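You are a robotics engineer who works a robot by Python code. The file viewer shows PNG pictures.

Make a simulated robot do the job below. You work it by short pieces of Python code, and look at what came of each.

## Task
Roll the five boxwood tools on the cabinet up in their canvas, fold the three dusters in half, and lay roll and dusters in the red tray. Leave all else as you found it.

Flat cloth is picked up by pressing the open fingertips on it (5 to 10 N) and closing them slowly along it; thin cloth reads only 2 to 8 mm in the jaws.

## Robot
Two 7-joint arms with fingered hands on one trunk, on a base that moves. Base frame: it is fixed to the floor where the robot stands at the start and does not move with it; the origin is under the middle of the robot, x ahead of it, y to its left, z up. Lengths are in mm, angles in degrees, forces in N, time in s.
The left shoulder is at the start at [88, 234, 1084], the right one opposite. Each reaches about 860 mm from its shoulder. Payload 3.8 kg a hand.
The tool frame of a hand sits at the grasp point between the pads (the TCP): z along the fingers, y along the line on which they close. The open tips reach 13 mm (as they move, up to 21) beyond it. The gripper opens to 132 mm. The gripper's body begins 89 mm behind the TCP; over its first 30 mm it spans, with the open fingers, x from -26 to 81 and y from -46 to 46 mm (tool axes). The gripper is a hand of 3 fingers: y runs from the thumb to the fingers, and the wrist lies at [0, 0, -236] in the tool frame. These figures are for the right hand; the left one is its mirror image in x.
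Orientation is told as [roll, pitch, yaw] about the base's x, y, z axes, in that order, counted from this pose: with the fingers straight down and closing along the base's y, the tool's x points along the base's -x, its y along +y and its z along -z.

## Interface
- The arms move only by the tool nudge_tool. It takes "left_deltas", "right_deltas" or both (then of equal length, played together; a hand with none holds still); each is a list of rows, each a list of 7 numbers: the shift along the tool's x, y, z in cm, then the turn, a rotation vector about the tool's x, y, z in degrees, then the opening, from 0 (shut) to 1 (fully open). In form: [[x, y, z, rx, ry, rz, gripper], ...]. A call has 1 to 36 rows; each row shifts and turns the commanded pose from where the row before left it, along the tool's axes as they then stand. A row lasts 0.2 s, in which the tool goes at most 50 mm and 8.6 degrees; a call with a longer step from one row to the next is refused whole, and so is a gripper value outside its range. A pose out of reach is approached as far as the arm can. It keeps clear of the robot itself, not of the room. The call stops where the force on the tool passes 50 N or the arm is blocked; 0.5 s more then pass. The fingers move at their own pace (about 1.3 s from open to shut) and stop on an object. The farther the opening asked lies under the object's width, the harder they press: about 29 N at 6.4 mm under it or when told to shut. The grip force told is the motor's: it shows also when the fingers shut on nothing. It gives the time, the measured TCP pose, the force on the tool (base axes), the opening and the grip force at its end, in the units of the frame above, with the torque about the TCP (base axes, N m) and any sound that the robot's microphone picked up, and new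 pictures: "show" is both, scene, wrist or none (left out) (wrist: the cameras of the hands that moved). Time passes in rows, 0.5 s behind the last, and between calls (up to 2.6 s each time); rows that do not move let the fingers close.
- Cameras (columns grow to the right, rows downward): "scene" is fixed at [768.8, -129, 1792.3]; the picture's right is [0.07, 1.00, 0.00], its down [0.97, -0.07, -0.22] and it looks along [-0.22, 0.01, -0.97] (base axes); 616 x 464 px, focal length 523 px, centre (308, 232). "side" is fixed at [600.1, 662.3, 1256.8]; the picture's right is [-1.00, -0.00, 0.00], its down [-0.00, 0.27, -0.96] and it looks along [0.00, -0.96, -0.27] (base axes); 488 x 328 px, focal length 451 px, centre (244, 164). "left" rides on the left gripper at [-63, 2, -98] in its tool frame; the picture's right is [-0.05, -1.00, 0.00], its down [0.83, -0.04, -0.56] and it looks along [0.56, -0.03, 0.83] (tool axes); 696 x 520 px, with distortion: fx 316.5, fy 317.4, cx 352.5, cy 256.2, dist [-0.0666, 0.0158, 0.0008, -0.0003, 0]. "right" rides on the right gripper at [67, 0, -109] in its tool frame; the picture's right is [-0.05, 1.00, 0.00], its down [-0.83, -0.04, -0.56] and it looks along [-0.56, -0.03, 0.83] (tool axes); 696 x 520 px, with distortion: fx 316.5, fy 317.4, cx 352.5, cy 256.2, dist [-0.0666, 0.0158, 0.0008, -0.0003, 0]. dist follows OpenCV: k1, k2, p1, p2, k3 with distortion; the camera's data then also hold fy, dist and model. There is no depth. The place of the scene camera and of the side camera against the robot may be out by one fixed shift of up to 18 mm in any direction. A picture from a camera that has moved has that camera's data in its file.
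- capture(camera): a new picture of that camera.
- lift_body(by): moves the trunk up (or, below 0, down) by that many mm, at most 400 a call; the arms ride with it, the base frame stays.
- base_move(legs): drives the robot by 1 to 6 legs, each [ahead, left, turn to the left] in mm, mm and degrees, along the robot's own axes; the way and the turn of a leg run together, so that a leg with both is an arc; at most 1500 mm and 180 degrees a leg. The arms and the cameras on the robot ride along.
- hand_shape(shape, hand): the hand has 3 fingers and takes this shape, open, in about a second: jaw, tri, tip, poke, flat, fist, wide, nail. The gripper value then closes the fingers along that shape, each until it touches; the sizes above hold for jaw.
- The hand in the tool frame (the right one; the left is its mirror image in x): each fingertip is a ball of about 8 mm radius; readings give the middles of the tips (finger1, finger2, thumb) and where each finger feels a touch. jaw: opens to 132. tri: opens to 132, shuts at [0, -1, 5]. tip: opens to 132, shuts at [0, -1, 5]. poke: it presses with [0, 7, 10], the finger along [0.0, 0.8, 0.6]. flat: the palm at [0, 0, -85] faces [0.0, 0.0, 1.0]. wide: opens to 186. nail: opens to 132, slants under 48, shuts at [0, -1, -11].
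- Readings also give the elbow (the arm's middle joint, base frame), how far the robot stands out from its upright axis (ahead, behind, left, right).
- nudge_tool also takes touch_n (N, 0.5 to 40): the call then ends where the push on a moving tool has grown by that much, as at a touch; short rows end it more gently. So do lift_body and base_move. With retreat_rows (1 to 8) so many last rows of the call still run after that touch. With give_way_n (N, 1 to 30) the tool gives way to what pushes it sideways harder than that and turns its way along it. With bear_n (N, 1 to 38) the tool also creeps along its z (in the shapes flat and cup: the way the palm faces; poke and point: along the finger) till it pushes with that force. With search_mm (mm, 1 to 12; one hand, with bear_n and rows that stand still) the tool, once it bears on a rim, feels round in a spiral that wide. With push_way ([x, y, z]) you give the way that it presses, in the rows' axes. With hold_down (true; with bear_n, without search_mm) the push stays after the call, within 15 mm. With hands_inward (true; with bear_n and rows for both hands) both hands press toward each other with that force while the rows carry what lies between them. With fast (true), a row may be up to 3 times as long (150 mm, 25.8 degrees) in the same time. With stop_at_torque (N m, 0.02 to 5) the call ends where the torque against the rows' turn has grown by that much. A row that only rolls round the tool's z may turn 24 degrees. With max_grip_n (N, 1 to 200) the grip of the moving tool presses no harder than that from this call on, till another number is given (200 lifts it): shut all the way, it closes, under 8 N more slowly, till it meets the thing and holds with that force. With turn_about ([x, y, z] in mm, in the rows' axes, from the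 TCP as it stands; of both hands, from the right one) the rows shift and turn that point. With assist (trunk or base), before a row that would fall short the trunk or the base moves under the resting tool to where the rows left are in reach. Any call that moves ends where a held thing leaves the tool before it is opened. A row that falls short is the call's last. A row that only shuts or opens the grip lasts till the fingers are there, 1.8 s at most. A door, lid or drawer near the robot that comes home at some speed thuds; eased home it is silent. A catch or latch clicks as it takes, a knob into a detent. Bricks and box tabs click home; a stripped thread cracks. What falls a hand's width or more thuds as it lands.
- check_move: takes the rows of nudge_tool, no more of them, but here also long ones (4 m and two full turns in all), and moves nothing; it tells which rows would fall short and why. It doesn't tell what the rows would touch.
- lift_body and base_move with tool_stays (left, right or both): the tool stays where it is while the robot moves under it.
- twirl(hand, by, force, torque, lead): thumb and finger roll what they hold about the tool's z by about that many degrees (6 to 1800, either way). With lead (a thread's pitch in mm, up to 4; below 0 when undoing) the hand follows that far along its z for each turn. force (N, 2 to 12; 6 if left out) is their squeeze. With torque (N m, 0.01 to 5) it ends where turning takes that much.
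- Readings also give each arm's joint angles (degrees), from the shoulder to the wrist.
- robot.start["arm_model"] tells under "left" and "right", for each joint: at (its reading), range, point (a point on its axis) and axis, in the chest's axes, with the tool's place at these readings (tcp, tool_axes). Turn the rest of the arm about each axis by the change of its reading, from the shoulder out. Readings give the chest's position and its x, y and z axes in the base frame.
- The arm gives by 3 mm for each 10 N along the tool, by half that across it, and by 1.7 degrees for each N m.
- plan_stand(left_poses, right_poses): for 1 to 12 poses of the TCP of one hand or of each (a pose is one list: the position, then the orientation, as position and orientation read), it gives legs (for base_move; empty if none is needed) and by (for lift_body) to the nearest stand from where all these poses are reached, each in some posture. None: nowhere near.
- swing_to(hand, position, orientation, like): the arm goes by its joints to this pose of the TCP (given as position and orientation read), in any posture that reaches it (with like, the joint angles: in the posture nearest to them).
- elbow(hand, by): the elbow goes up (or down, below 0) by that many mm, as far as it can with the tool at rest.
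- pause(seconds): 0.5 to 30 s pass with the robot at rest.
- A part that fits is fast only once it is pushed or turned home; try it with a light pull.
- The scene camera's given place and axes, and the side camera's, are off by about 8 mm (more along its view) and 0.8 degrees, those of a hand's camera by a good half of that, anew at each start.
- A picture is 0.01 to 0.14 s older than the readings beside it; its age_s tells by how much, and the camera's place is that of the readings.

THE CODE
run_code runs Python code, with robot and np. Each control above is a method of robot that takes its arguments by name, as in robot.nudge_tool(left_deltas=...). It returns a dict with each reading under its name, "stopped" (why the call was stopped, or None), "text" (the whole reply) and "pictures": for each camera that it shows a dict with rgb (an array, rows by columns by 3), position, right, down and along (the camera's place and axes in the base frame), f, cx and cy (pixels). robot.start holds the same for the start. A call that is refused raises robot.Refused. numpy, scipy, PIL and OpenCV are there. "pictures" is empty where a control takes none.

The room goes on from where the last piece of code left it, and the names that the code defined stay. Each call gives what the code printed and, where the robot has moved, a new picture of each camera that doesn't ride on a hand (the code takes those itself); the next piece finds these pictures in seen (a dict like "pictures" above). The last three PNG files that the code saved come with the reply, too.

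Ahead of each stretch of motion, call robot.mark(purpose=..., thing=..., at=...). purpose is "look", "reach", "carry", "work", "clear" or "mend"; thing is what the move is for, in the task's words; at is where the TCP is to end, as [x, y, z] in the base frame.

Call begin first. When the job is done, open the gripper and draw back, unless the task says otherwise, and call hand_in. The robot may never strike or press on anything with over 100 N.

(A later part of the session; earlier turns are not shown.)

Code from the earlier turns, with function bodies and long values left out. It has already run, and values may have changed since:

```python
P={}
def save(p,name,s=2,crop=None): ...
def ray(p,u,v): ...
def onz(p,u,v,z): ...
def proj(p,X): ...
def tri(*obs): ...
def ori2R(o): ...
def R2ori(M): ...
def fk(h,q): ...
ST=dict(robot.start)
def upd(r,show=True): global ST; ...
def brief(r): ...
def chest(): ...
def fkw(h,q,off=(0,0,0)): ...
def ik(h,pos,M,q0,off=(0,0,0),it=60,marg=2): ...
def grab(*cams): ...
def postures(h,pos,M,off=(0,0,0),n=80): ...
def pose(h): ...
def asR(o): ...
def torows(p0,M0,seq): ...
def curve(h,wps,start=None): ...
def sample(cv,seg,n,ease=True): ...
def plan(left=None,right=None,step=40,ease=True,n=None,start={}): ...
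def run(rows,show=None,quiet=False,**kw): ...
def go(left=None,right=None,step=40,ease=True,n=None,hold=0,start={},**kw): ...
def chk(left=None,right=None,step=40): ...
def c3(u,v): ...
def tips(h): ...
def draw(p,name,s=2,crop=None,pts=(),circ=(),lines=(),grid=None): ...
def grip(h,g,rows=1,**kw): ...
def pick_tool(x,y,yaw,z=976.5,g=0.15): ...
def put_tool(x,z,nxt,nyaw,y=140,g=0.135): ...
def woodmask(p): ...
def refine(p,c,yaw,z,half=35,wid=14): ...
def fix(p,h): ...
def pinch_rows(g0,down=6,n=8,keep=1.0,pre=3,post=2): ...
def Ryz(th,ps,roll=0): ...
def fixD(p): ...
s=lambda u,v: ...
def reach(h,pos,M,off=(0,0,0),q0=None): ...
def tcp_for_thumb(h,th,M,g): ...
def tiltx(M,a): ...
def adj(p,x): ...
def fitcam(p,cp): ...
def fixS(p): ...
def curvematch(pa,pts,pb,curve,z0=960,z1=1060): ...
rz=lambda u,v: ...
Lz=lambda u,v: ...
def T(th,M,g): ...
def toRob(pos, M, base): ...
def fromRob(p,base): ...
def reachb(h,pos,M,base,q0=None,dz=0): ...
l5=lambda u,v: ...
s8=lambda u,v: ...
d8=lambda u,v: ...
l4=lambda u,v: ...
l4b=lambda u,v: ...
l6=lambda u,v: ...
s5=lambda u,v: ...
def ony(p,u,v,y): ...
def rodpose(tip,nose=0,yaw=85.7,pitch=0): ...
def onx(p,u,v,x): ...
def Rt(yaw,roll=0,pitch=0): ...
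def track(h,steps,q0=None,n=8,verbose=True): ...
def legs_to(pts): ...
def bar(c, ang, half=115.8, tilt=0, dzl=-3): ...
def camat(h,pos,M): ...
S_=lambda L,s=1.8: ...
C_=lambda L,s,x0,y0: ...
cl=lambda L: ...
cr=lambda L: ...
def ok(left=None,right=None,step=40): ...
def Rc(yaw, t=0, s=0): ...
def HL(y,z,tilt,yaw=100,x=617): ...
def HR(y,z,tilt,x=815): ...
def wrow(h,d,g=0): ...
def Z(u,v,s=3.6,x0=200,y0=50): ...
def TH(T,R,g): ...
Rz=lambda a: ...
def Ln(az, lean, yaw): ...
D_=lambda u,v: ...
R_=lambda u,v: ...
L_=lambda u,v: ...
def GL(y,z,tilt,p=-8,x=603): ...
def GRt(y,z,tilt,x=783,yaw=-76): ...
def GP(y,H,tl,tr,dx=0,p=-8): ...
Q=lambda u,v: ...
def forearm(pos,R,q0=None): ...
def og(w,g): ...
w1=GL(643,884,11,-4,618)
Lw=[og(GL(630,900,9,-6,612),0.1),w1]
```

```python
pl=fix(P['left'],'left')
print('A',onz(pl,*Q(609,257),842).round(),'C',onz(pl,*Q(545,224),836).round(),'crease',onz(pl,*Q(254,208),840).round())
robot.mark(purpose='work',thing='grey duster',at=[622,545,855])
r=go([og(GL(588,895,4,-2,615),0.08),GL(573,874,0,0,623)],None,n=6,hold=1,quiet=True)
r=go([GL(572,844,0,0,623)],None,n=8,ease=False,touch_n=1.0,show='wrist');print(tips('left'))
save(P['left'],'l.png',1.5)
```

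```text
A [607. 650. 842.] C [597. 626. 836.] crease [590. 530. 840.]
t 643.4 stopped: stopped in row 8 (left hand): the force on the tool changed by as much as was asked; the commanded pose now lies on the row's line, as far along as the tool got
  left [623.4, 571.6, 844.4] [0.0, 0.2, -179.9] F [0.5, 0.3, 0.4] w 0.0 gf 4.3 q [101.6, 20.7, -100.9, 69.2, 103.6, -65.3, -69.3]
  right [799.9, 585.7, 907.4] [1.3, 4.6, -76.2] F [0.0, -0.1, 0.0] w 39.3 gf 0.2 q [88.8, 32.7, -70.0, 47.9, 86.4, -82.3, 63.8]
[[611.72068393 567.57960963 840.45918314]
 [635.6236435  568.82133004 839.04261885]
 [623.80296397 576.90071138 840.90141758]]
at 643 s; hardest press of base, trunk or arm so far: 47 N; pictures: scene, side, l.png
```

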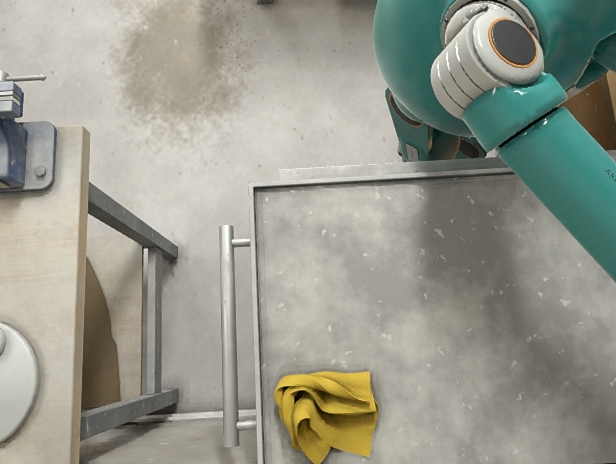

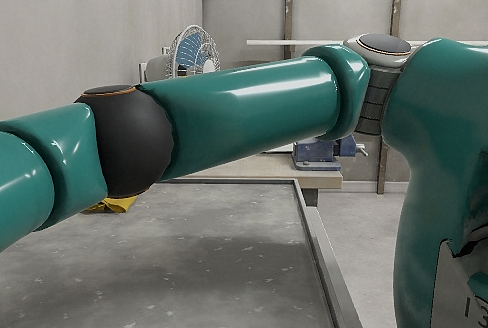

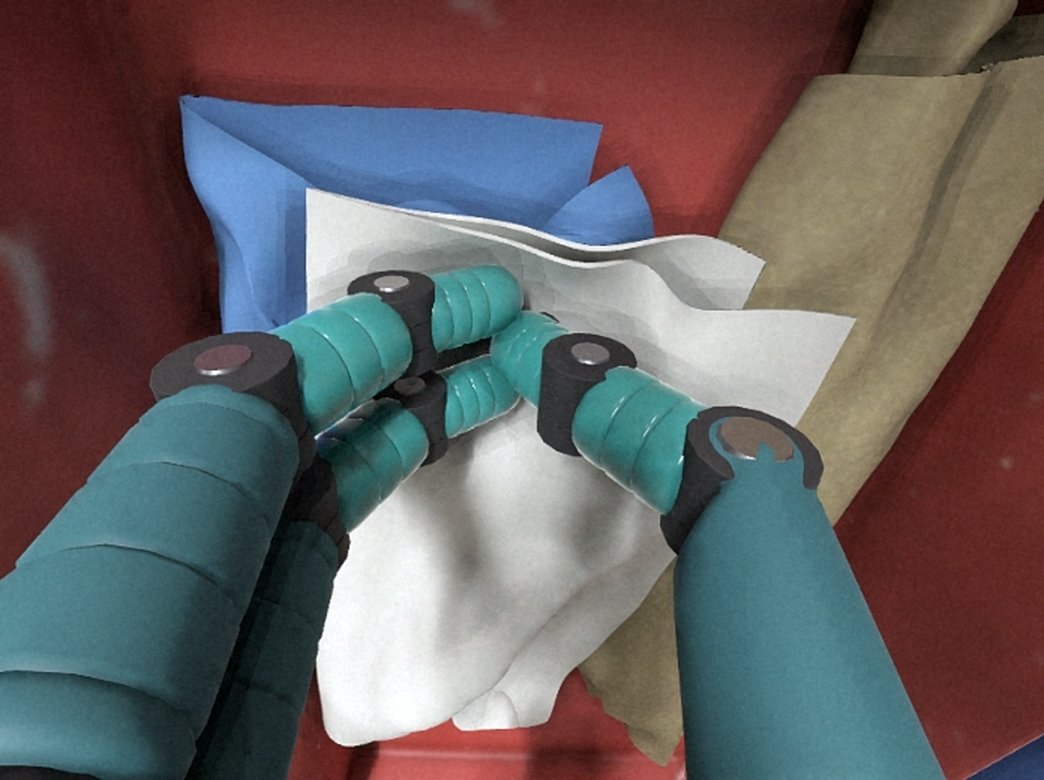

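```python
r=go([GL(570,847.5,0,0,623),GL(549,847.5,0,0,619)],None,n=7,show='wrist')
save(P['left'],'l.png',1.5)
```

```text
t 645.1 stopped: None
  left [618.7, 549.8, 847.8] [0.0, 0.2, -180.0] F [-0.1, 0.4, 0.2] w 0.0 gf 4.1 q [102.6, 20.4, -100.7, 73.0, 102.6, -65.0, -64.9]
  right [799.9, 585.7, 907.6] [1.3, 4.6, -76.2] F [-0.2, -0.2, 0.0] w 39.3 gf 0.1 q [88.8, 32.7, -70.0, 47.9, 86.4, -82.3, 63.8]
at 645 s; hardest press of base, trunk or arm so far: 47 N; pictures: scene, side, l.png
```

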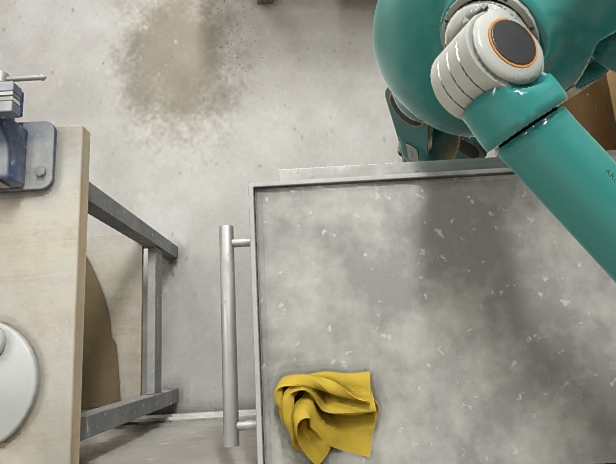

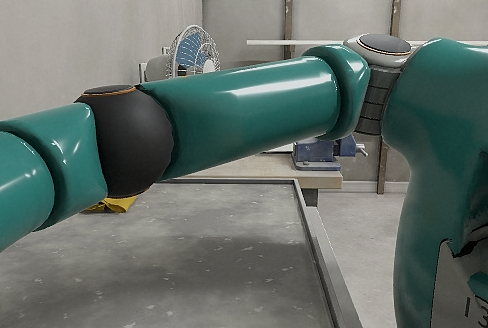

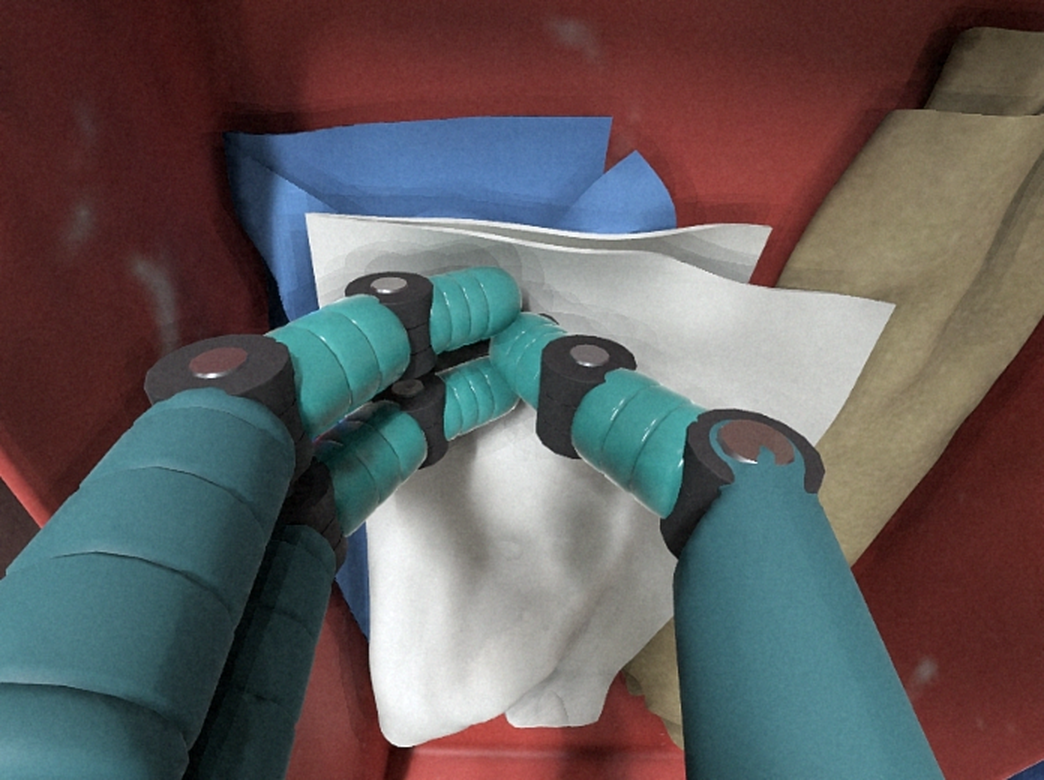

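```python
robot.mark(purpose='clear',thing='grey duster',at=[612,545,1000])
Lw=[GL(550,870,0,0,619),og(GL(552,930,2,-3,617),0.25),og(GL(545,1010,4,-8,615),0.4)]
Rw=[og(GRt(584,925,5,802),0.32),og(GRt(570,975,6,808,-65),0.35),og(GRt(535,1040,6,815,-50),0.4)]
if ok(Lw,Rw):
    r=go(Lw,Rw,step=35,show='wrist')
    save(P['left'],'l.png',1.5); save(P['right'],'r.png',1.5)
grab('scene','side')
save(P['scene'],'s.png',7,(255,350,400,464))
```

```text
t 646.7 stopped: None
  left [615.5, 544.9, 1010.1] [-4.1, 7.7, 179.5] F [0.4, 0.3, 0.3] w 50.8 gf 0.0 q [118.4, 32.1, -94.7, 88.3, 105.4, -70.1, -57.7]
  right [815.3, 534.5, 1039.4] [4.2, 4.6, -50.0] F [0.1, 0.0, -0.1] w 51.1 gf 0.0 q [95.0, 47.1, -64.0, 62.8, 90.7, -94.0, 41.3]
at 647 s; hardest press of base, trunk or arm so far: 47 N; pictures: scene, side, l.png, r.png, s.png
```

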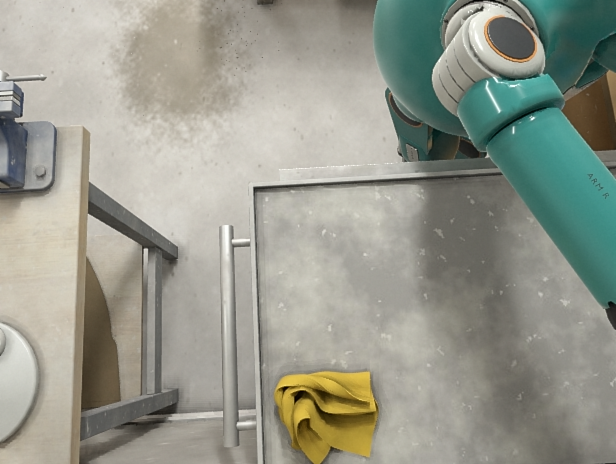

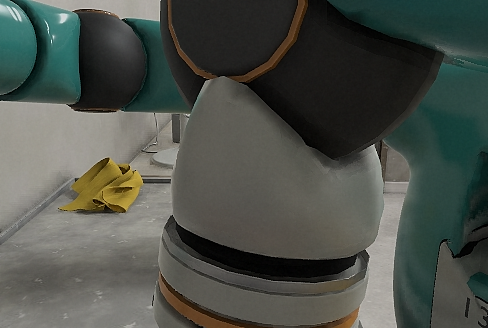

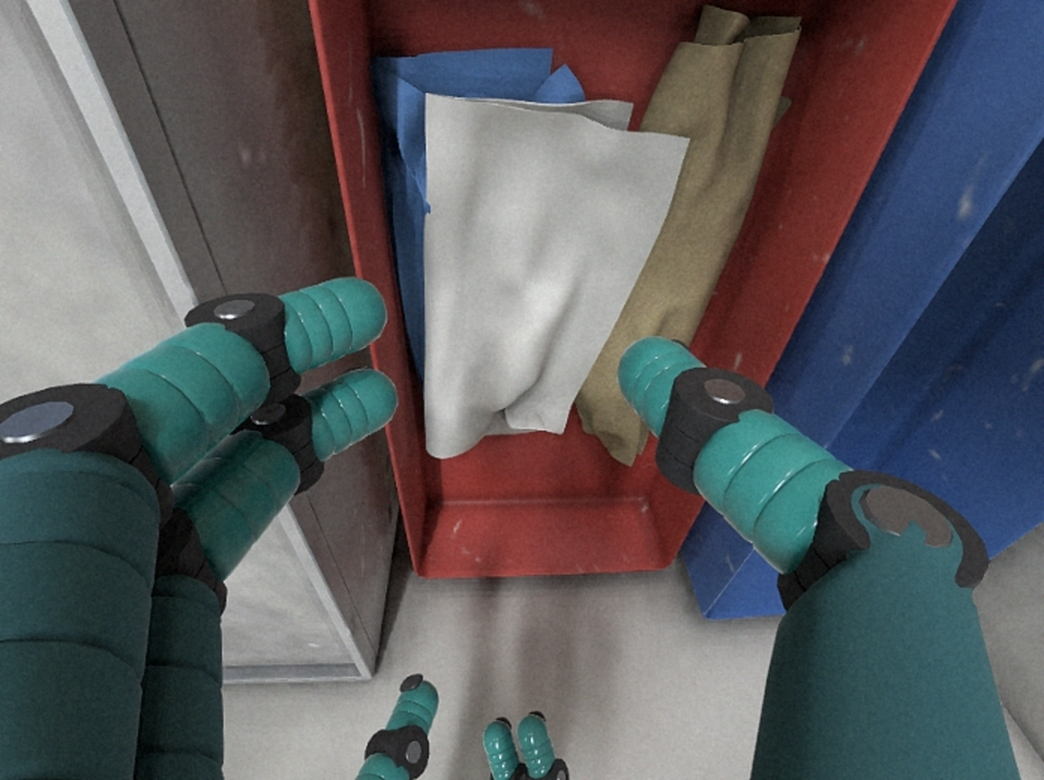

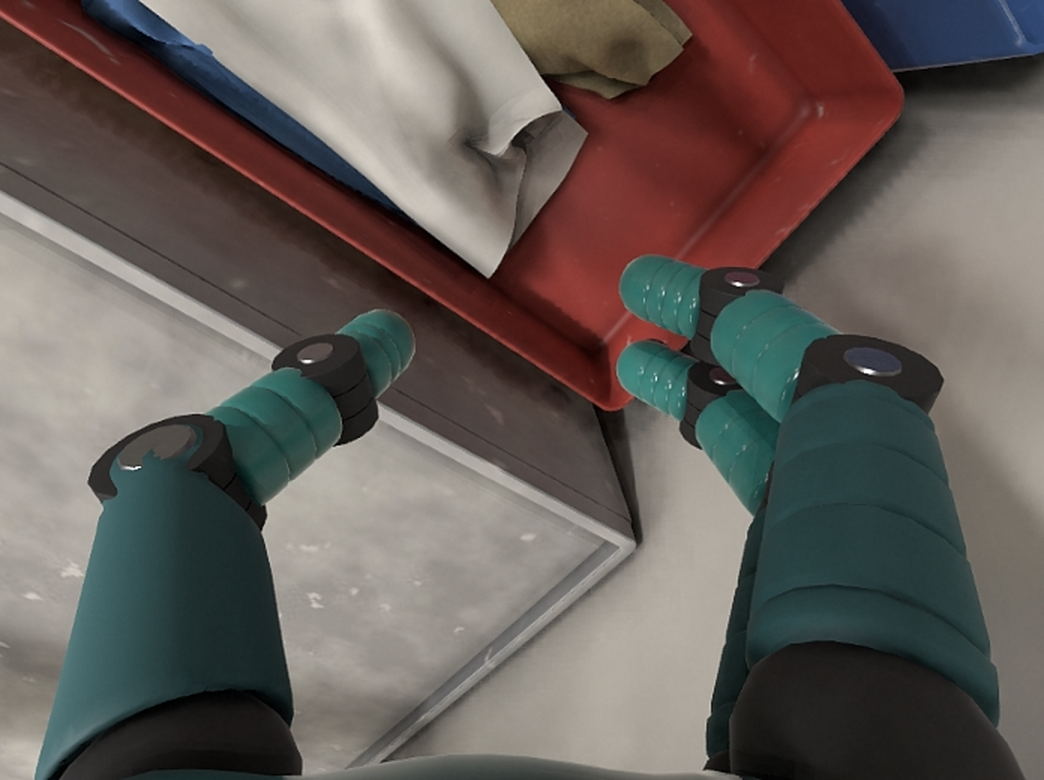

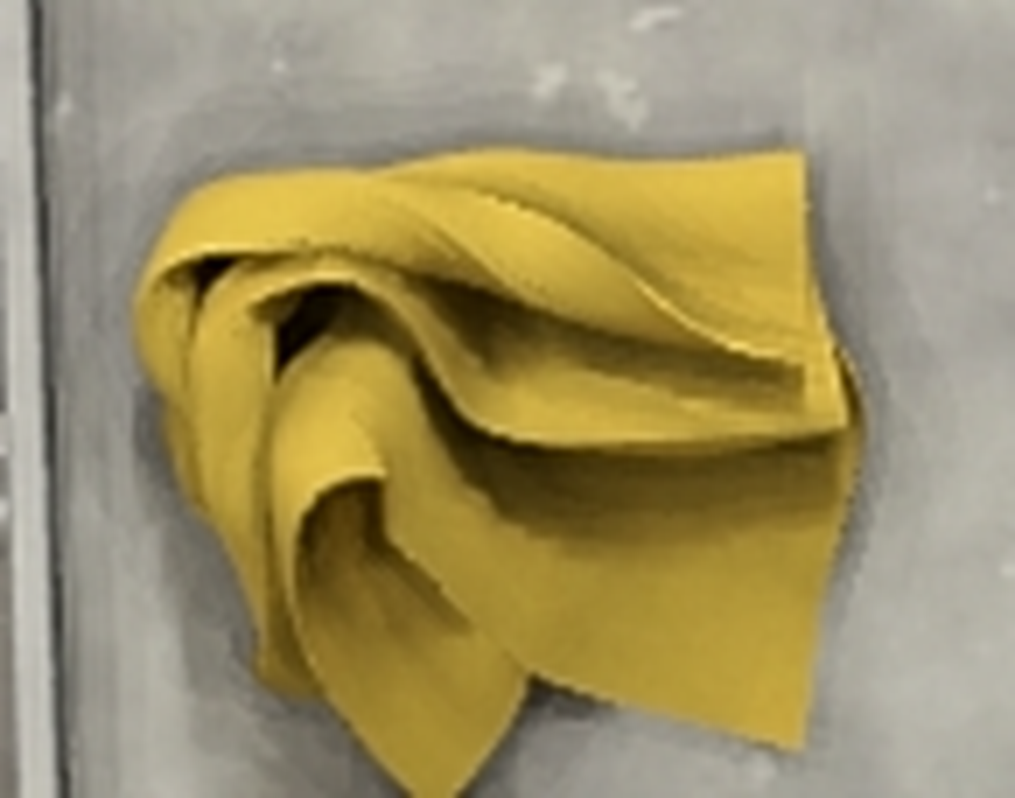

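```python
ps=fixS(P['scene'])
print(onz(ps,*Z(803,752,7,255,350),963).round(),onz(ps,*Z(803,150,7,255,350),963).round())
Rw=[([825,420,1065],Rt(-48,3),0.4),([865,180,1065],Rt(-45,0),0.35),([905,-55,1035],Rc(-45,3),0.3)]
Lw=[([615,500,1055],Ln(-15,15,175),0.4),([612,410,1075],Ln(-15,35,168),0.4),([610,345,1075],Ln(-15,48,165),0.4)]
robot.mark(purpose='reach',thing='yellow duster',at=[905,-55,1035])
if ok(Lw,Rw):
    r=go(Lw,Rw,step=45,show='wrist');yA=dict(P)
    save(P['right'],'r.png',1.5)
```

```text
[920. -61. 963.] [801. -51. 963.]
t 650.0 stopped: None
  left [609.0, 344.4, 1075.8] [0.1, 48.1, 165.0] F [1.5, -0.1, 1.9] w 52.0 gf 0.1 q [120.4, 32.7, -85.9, 126.1, 54.1, -50.8, -8.1]
  right [906.3, -54.7, 1037.5] [2.7, -0.2, -44.6] F [-0.7, 0.0, 0.4] w 40.5 gf 0.0 q [68.5, 125.7, -79.1, 87.1, 117.9, -76.4, -24.2]
at 650 s; hardest press of base, trunk or arm so far: 47 N; pictures: scene, side, r.png
```

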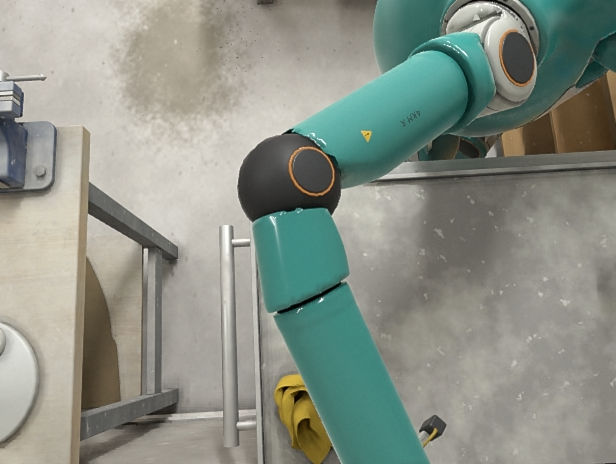

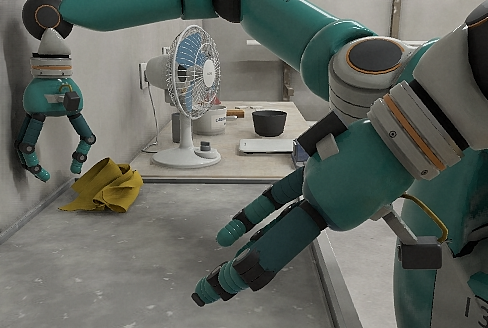

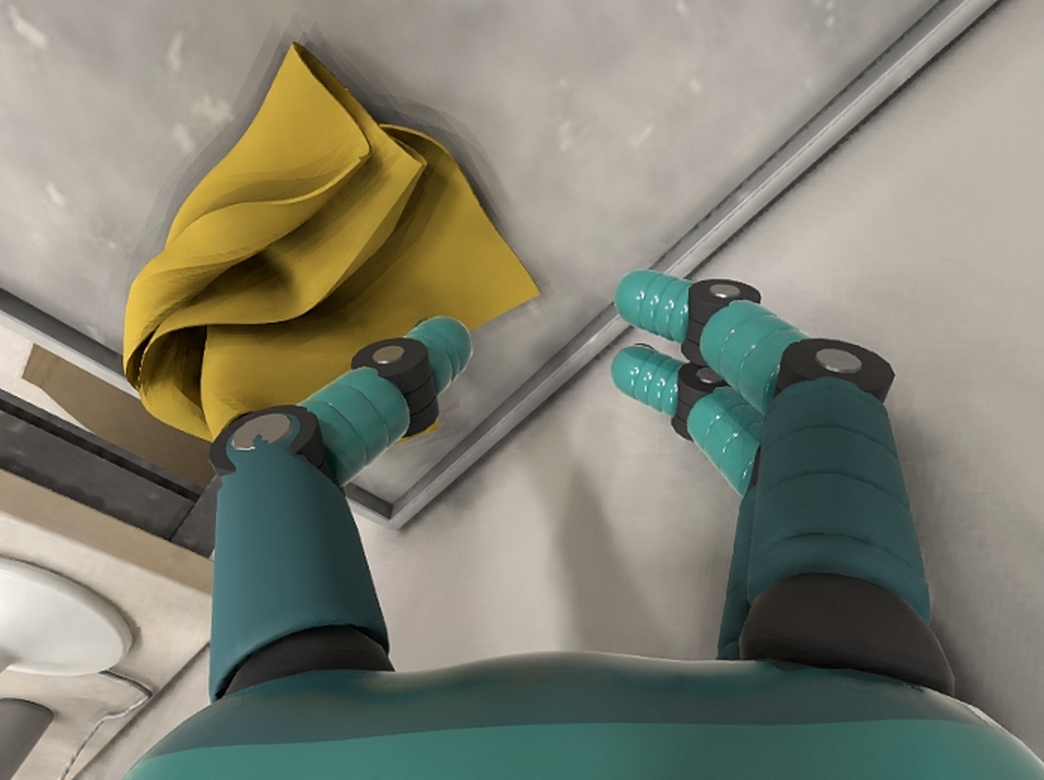

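```python
pr=fix(P['right'],'right')
for nm,uv,z in [('apex',(541,293),963),('e1',(480,207),963),('e2',(478,329),963),('rim foot',(540,365),961),('rim foot2',(700,222),961),('rim in top',(548,372),972),('fold over',(330,290),985),('fold over',(400,215),985)]:
    print(nm,onz(pr,*Q(*uv),z).round())
print(tri((pr,*Q(541,293)),(ps,*Z(803,752,7,255,350))))
print(ST['right_elbow'])
```

```text
apex [920. -63. 963.]
e1 [879. -53. 963.]
e2 [911. -93. 963.]
rim foot [945. -90. 961.]
rim foot2 [947.   1. 961.]
rim in top [945. -86. 972.]
fold over [ 854. -107.  985.]
fold over [858. -68. 985.]
(array([919. , -61.7, 967.2]), [0.5, 0.5])
[614.1, -145.0, 1316.9]
at 650 s; hardest press of base, trunk or arm so far: 47 N; pictures: none, as the robot has not moved
```

```python
robot.mark(purpose='reach',thing='yellow duster',at=[906,-78,976])
Rw=[([906,-72,1005],Rc(-38,1),0.24),([906,-78,982],Rc(-35,0),0.22)]
if ok(None,Rw):
    r=go(None,Rw,step=15,hold=1,show='wrist');print(tips('right'))
    pr=fix(P['right'],'right')
    draw(pr,'r.png',2.6,(130,60,530,360),pts=[[920,-63,963]]+[[t[0],t[1],963] for t in tips('right')])
```

```text
t 651.6 stopped: None
  left [609.3, 344.6, 1075.8] [0.0, 48.0, 165.0] F [1.5, -0.2, 2.0] w 52.0 gf 0.1 q [120.4, 32.7, -85.9, 126.1, 54.1, -50.7, -8.2]
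  right [906.1, -78.1, 981.7] [0.1, 0.0, -35.3] F [0.0, -0.2, 0.0] w 27.8 gf 0.1 q [66.0, 122.9, -86.7, 85.4, 119.0, -69.5, -37.0]
[[908.98792365 -52.5626662  975.53927933]
 [929.8527411  -66.35747971 976.44067422]
 [892.4768454  -96.99456521 977.55934009]]
at 652 s; hardest press of base, trunk or arm so far: 47 N; pictures: scene, side, r.png
```

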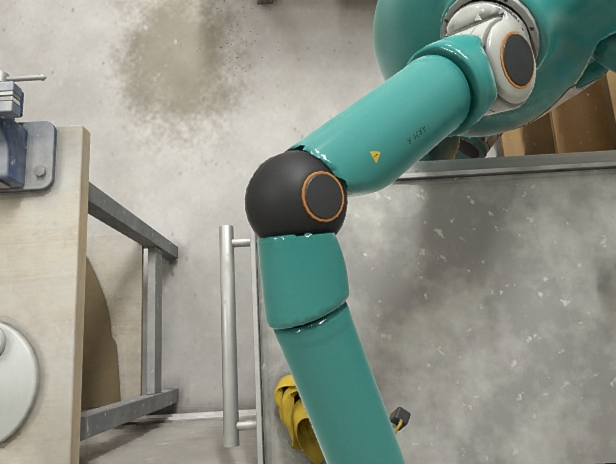

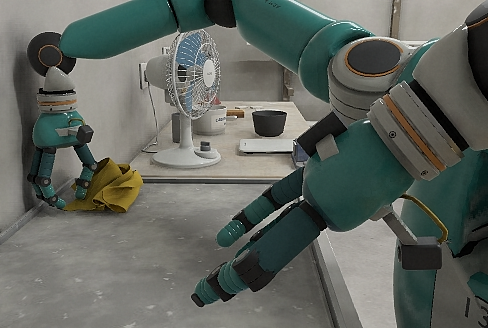

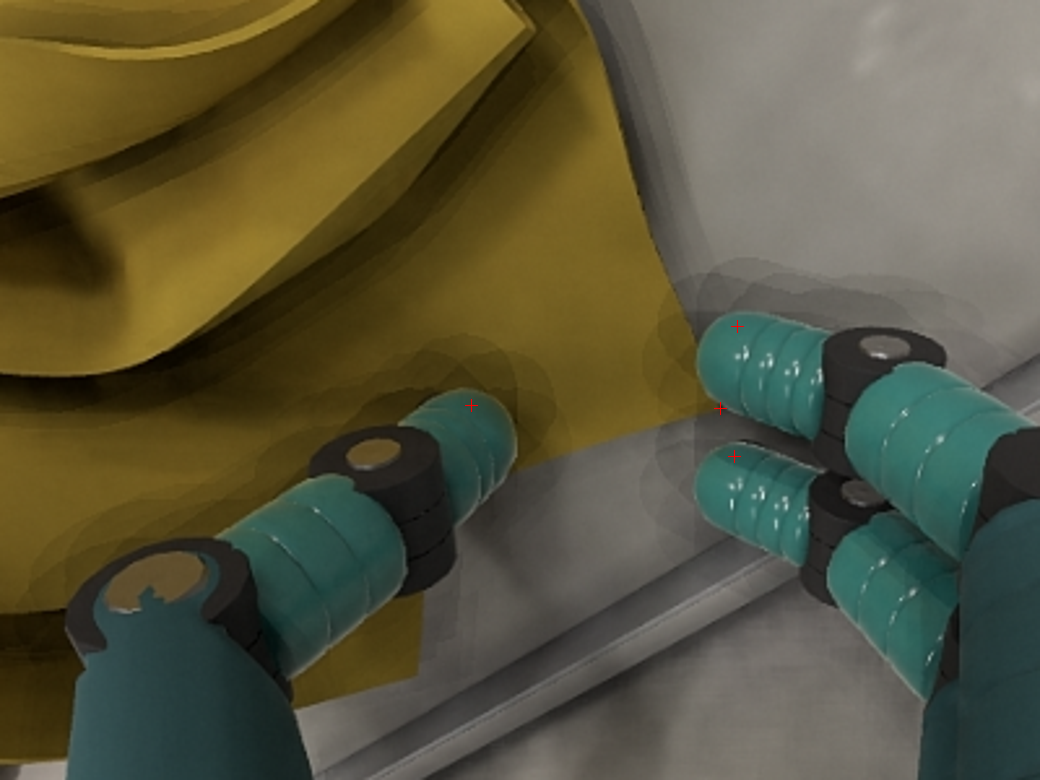

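```python
r=run({'right':pinch_rows(0.22,down=6,n=7,keep=0.6,pre=2,post=2)},bear_n=6,max_grip_n=12,show='wrist');print(tips('right'))
save(P['right'],'r.png',2.6,(130,60,530,360))
```

```text
t 654.5 stopped: None
  left [609.2, 344.8, 1075.9] [0.1, 48.0, 165.0] F [1.6, -0.3, 1.7] w 52.0 gf 0.0 q [120.3, 32.7, -86.0, 126.0, 54.2, -50.7, -8.3]
  right [910.4, -71.6, 973.5] [0.1, -0.1, -35.5] F [-1.2, -1.8, 7.2] w 8.7 gf 11.8 q [65.5, 121.3, -86.7, 84.9, 118.7, -68.6, -36.0]
[[904.91144342 -57.60613943 970.39232998]
 [923.74171613 -72.88034436 970.53194863]
 [905.92055376 -77.36818471 971.8867404 ]]
at 655 s; hardest press of base, trunk or arm so far: 47 N; pictures: scene, side, r.png
```

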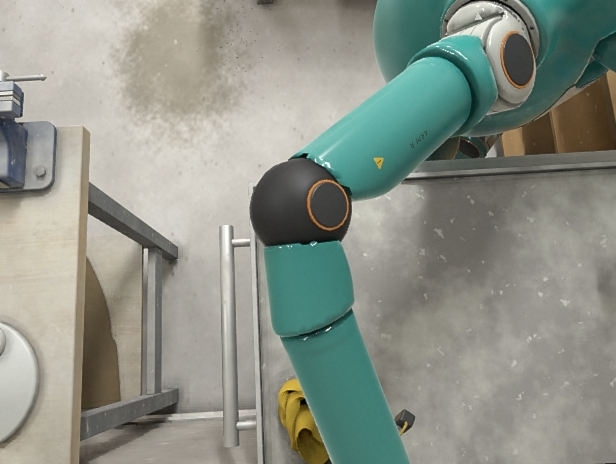

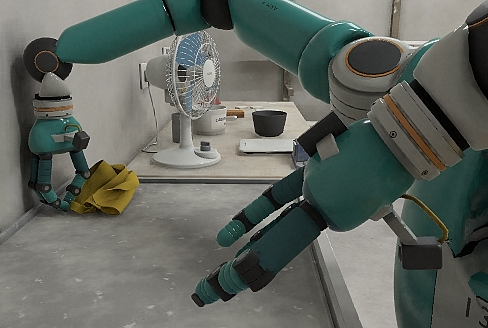

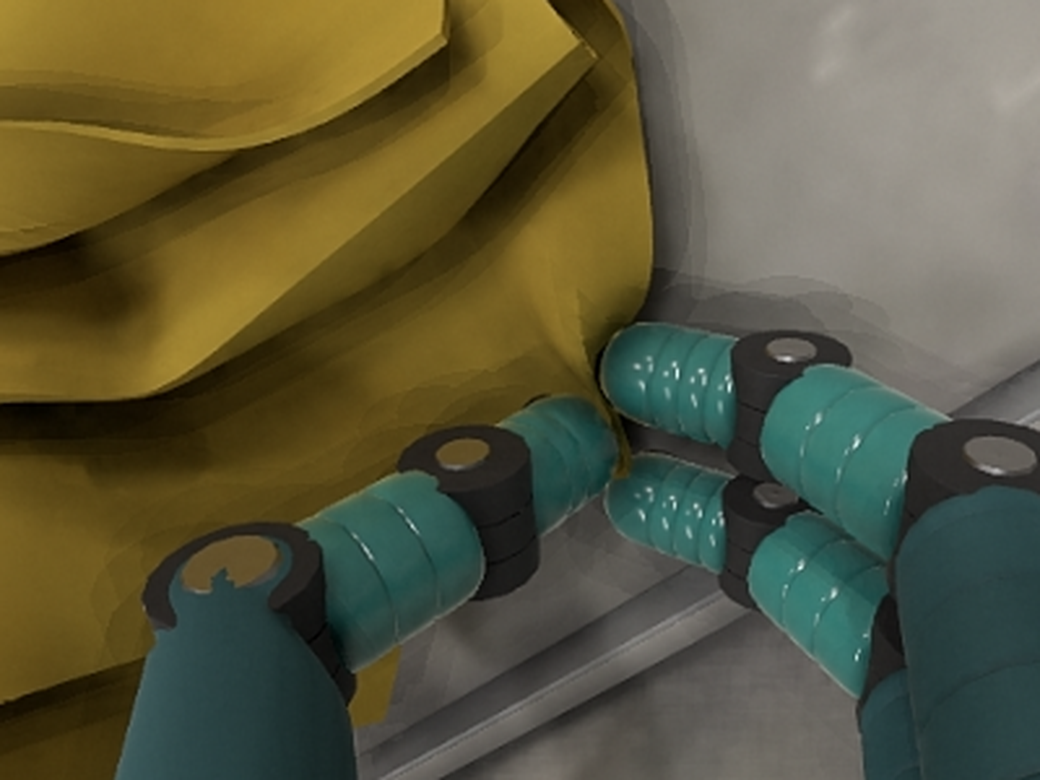

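```python
robot.mark(purpose='carry',thing='yellow duster',at=[785,285,1270])
Rw=[([908,-70,1000],Rc(-35,0),0),([890,-45,1100],Ln(10,8,-30),0)]
if ok(None,Rw):
    r=go(None,Rw,step=22,show='wrist')
    save(P['right'],'r.png',1.5)
```

```text
t 656.6 stopped: None
  left [610.0, 344.9, 1075.7] [0.1, 48.0, 165.0] F [1.4, -0.1, 1.8] w 52.0 gf 0.0 q [120.4, 32.7, -85.9, 126.0, 54.2, -50.7, -8.2]
  right [891.2, -44.1, 1097.8] [5.0, -5.7, -29.9] F [0.0, -0.3, 0.1] w 7.1 gf 11.9 q [69.7, 132.4, -71.1, 93.9, 115.8, -79.7, -34.2]
at 657 s; hardest press of base, trunk or arm so far: 47 N; pictures: scene, side, r.png
```

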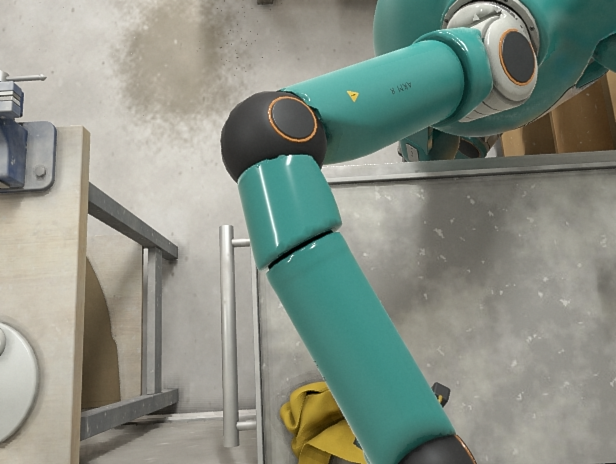

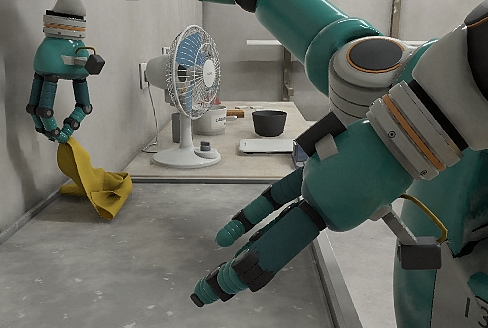

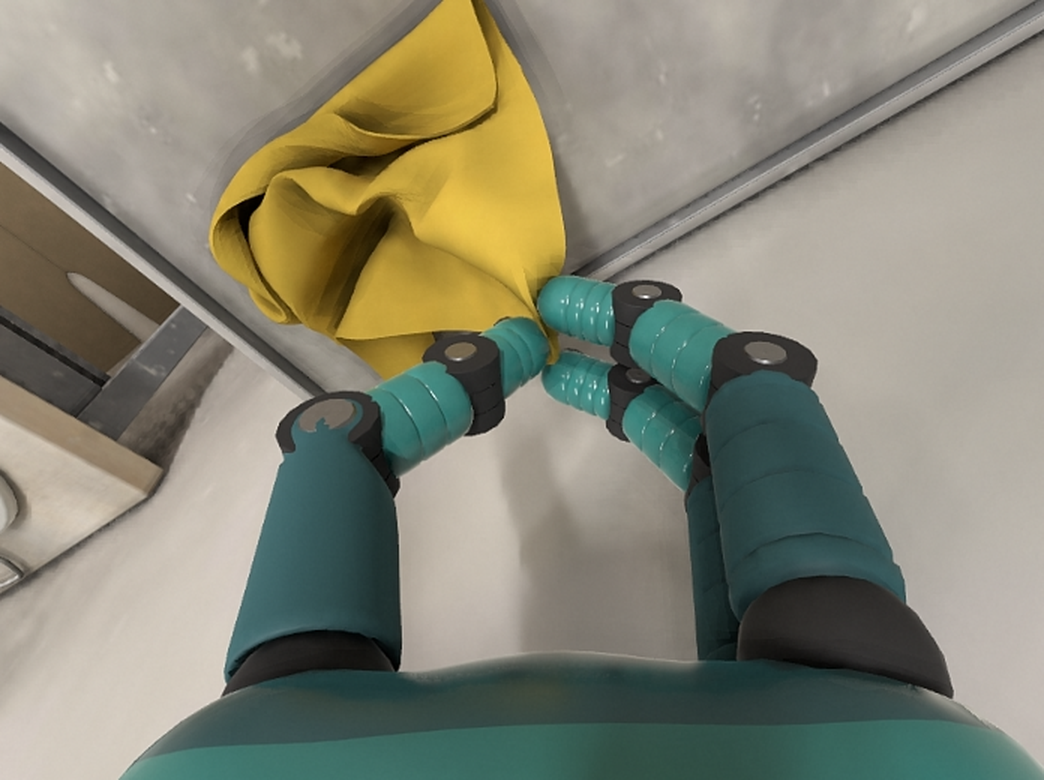

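```python
Rw=[([850,40,1215],Ln(15,22,-22),0),([800,170,1280],Ln(30,32,-10),0),([768,280,1285],Ln(42,36,0),0)]
if ok(None,Rw):
    r=go(None,Rw,step=28,hold=5,show='wrist')
    grab('left','side','right');yB=dict(P)
    save(P['right'],'r.png',1.5);save(P['left'],'l.png',1.5);save(P['side'],'s.png',3,(0,0,200,328))
```

```text
t 661.2 stopped: None
  left [610.0, 344.8, 1075.8] [0.1, 48.0, 165.0] F [1.3, -0.2, 1.8] w 52.0 gf 0.1 q [120.4, 32.7, -85.9, 126.0, 54.2, -50.7, -8.2]
  right [767.1, 279.7, 1284.8] [26.3, -25.8, -6.1] F [0.0, -0.3, 0.2] w 4.8 gf 11.7 q [86.0, 95.0, -20.7, 117.5, 99.6, -105.5, 3.6]
at 662 s; hardest press of base, trunk or arm so far: 47 N; pictures: scene, side, r.png, l.png, s.png
```

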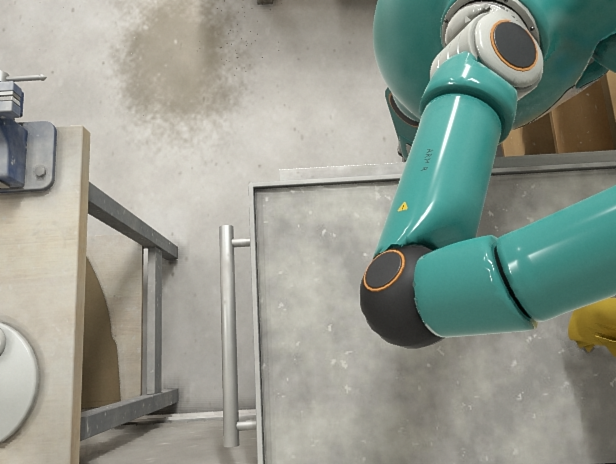

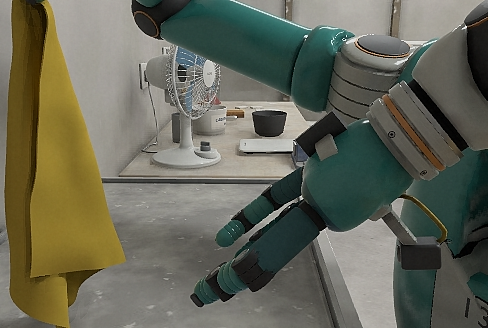

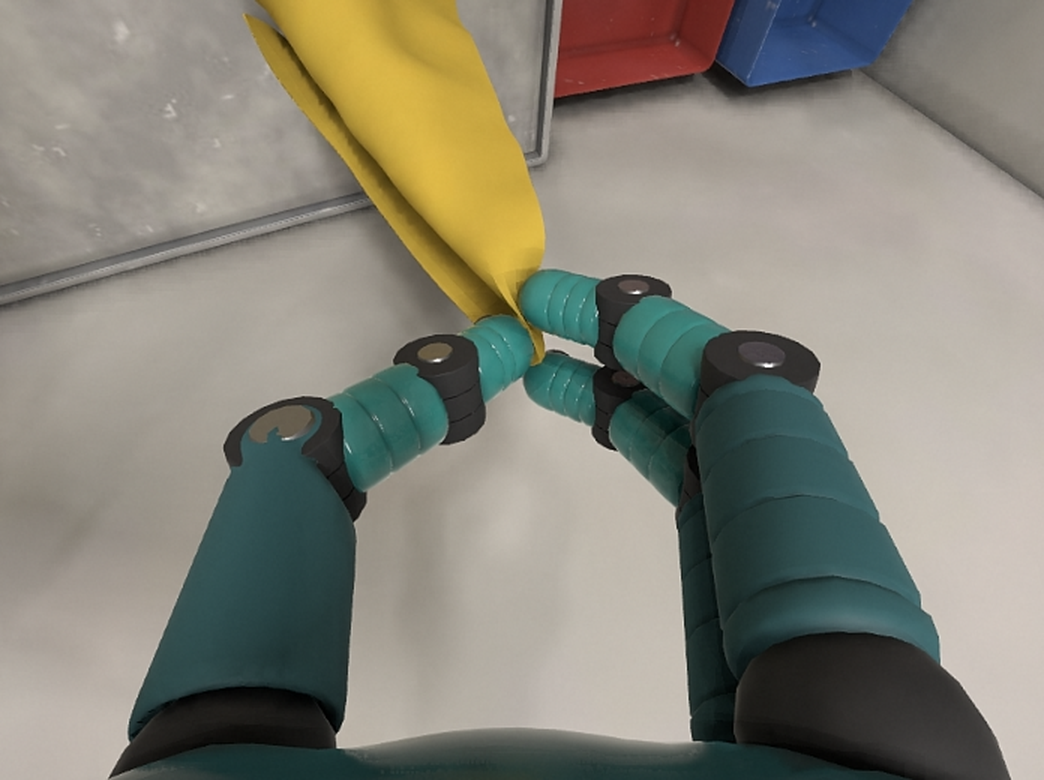

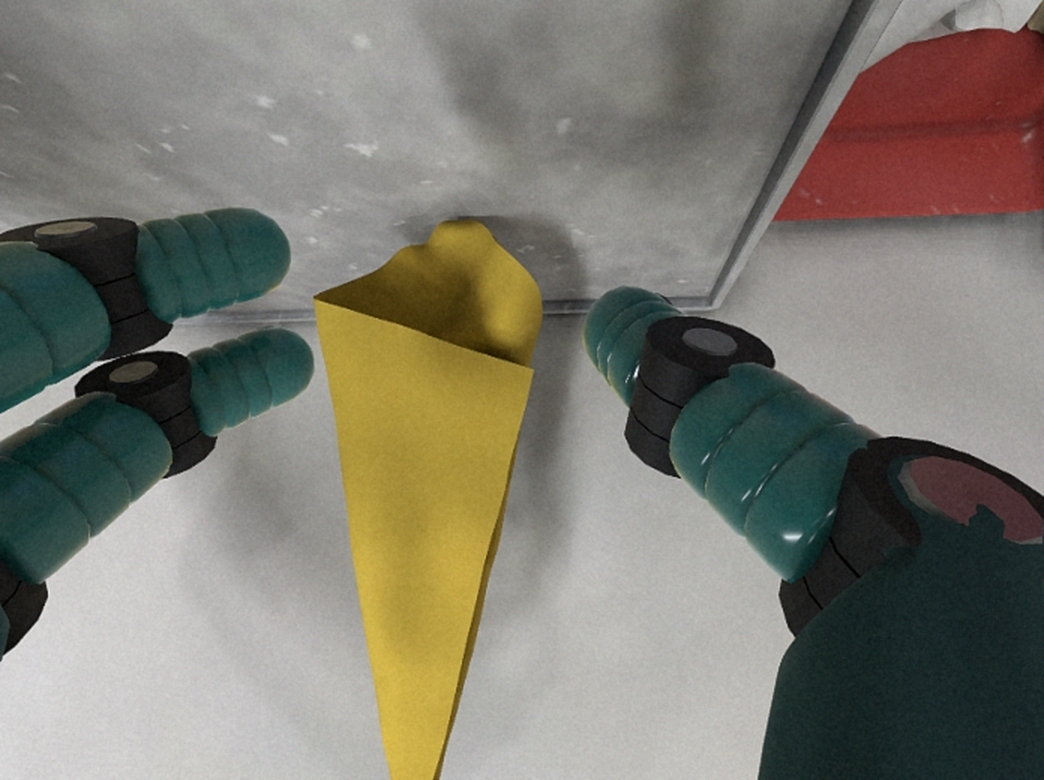

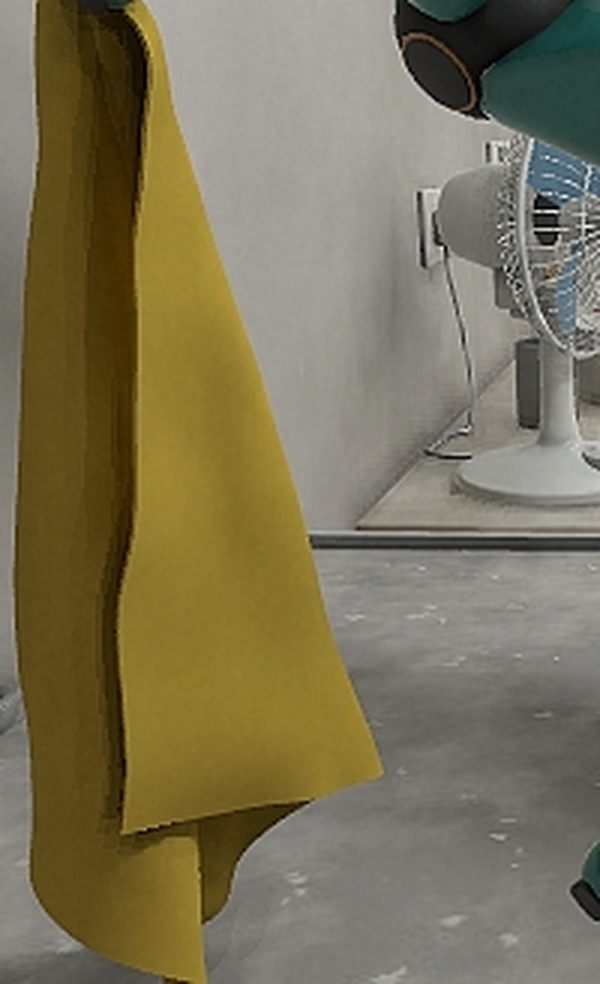

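```python
pl=fix(yB['left'],'left');ps=fixD(yB['side']);D_=lambda u,v:Z(u,v,3,0,0)
print('A',tri((pl,*Q(533,370)),(ps,*D_(124,835))))
print('fold',tri((pl,*Q(314,298)),(ps,*D_(383,773))))
print('edge');curvematch(pl,[Q(527,410),Q(515,455),Q(500,520),Q(480,590)],ps,[D_(124,835),D_(130,790),D_(122,700),D_(122,600),D_(135,530),D_(138,300),D_(148,60)],1050,1290)
print(tri((pl,*Q(460,222)),(ps,*D_(205,984))))
save(yB['left'],'l.png',5,(190,130,400,330));save(yB['side'],'s.png',8,(0,220,130,328));save(yB['scene'],'sc.png',8,(540,280,616,380))
```

```text
A (array([ 765.7,  327.7, 1053.7]), [1.8, 1.8])
fold (array([ 721. ,  228.3, 1024.3]), [0.7, 0.7])
edge
[351. 273.] [ 764.  327. 1073.] 1.5
[343. 303.] [ 980.  267. 1096.] 203.7
[333. 346.] [ 761.  316. 1128.] 0.5
[320. 393.] [ 758.  309. 1160.] 1.9
(array([769.9, 279.3, 968.6]), [4.2, 4.2])
at 662 s; hardest press of base, trunk or arm so far: 47 N; pictures: l.png, s.png, sc.png
```

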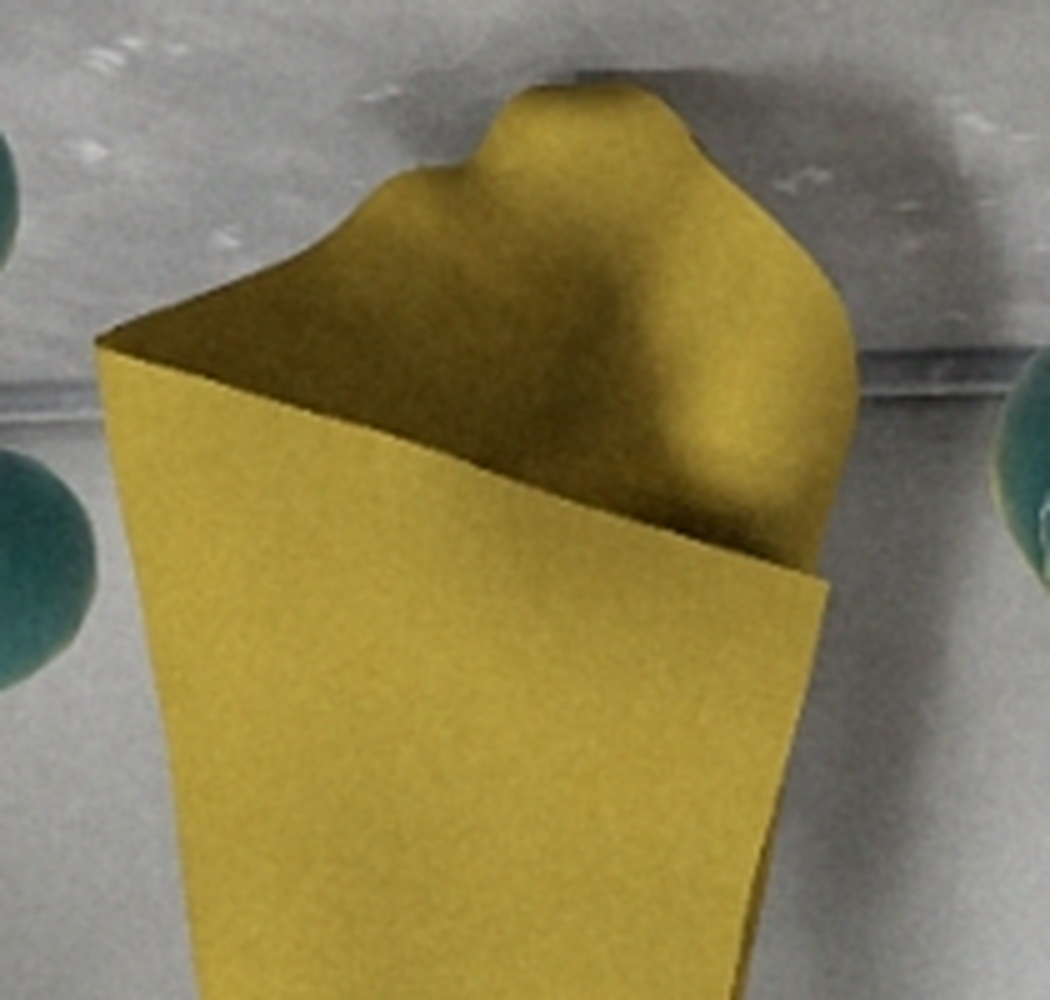

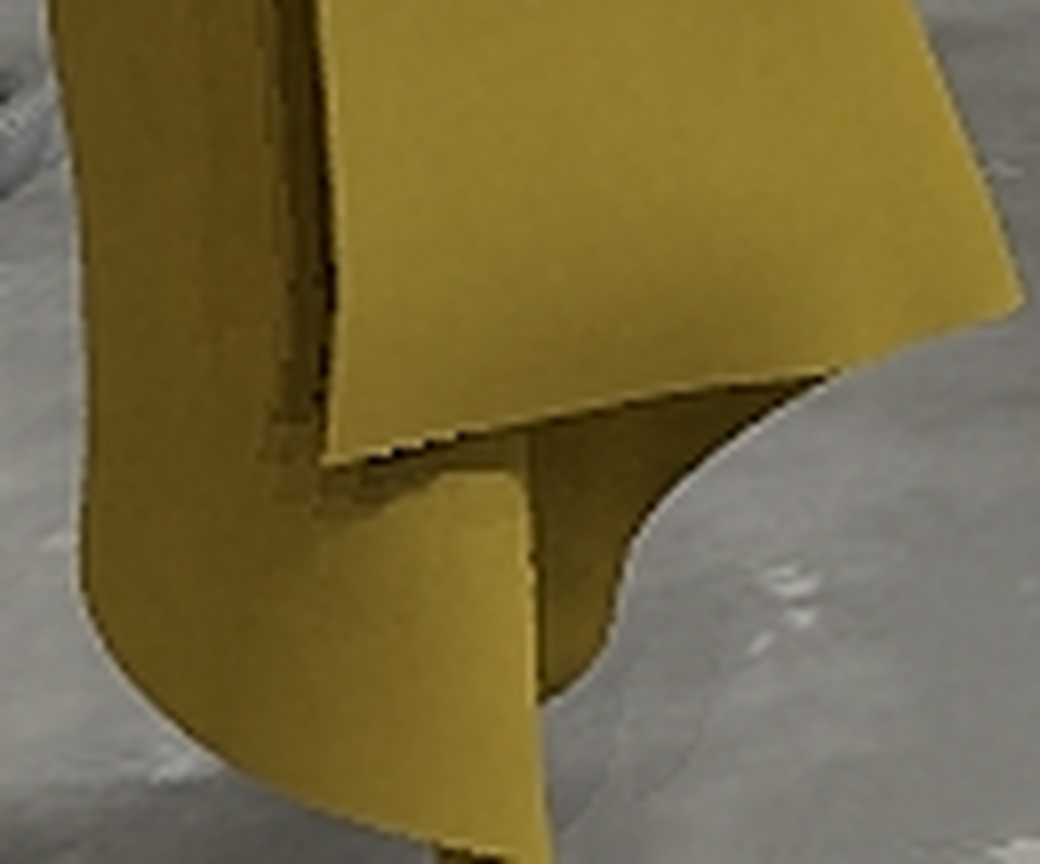

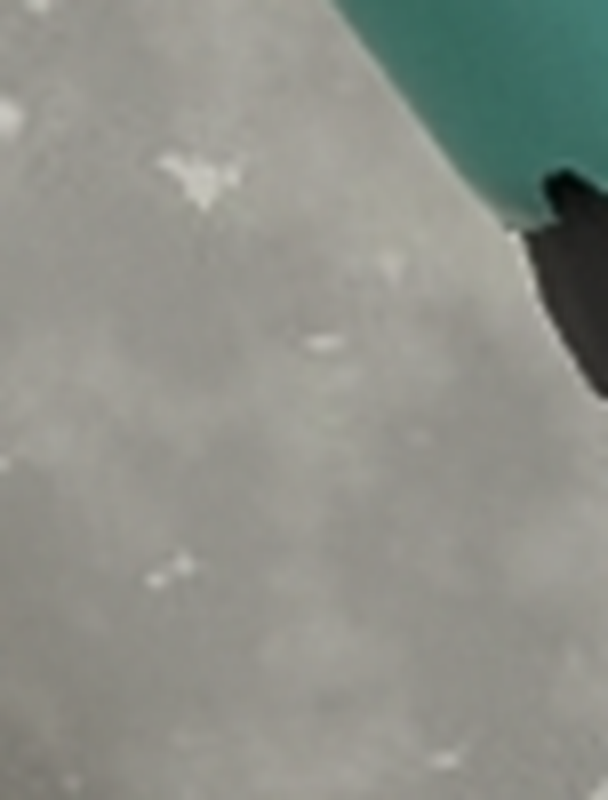

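```python
Rn=Ln(42,36,0)
Rw=[([771,275,1305],Rz(22)@Rn,0),([775,270,1312],Rz(45)@Rn,0)]
RA=Ln(-65,62,115)
Lw=[([650,372,1090],Ln(-40,56,140),0.3),([700,378,1100],RA,0.22)]
print(forearm(*Lw[-1][:2]))
robot.mark(purpose='reach',thing='yellow duster',at=[700,378,1100])
if ok(Lw,Rw):
    r=go(Lw,Rw,n=14,hold=6,show='wrist')
    grab('side','left','right');yC=dict(P)
    save(P['right'],'r.png',1.5);save(P['left'],'l.png',1.5);save(P['side'],'s.png',3,(0,0,260,328))
```

```text
(array([ 355.,  564., 1364.]), array([ 612.,  567., 1211.]), np.float64(186.0), array([ 612.,  567., 1211.]))
t 665.7 stopped: None
  left [699.7, 377.8, 1100.1] [-0.1, 62.1, 114.7] F [2.7, 0.2, 3.3] w 29.9 gf 0.0 q [132.5, 20.2, -128.4, 76.7, 45.9, 50.8, -22.9]
  right [775.7, 269.9, 1312.4] [25.3, -25.8, 38.8] F [-0.1, -0.1, 0.2] w 2.8 gf 12.0 q [74.4, 95.3, -10.2, 96.8, 117.9, -102.6, -50.8]
at 666 s; hardest press of base, trunk or arm so far: 47 N; pictures: scene, side, r.png, l.png, s.png
```

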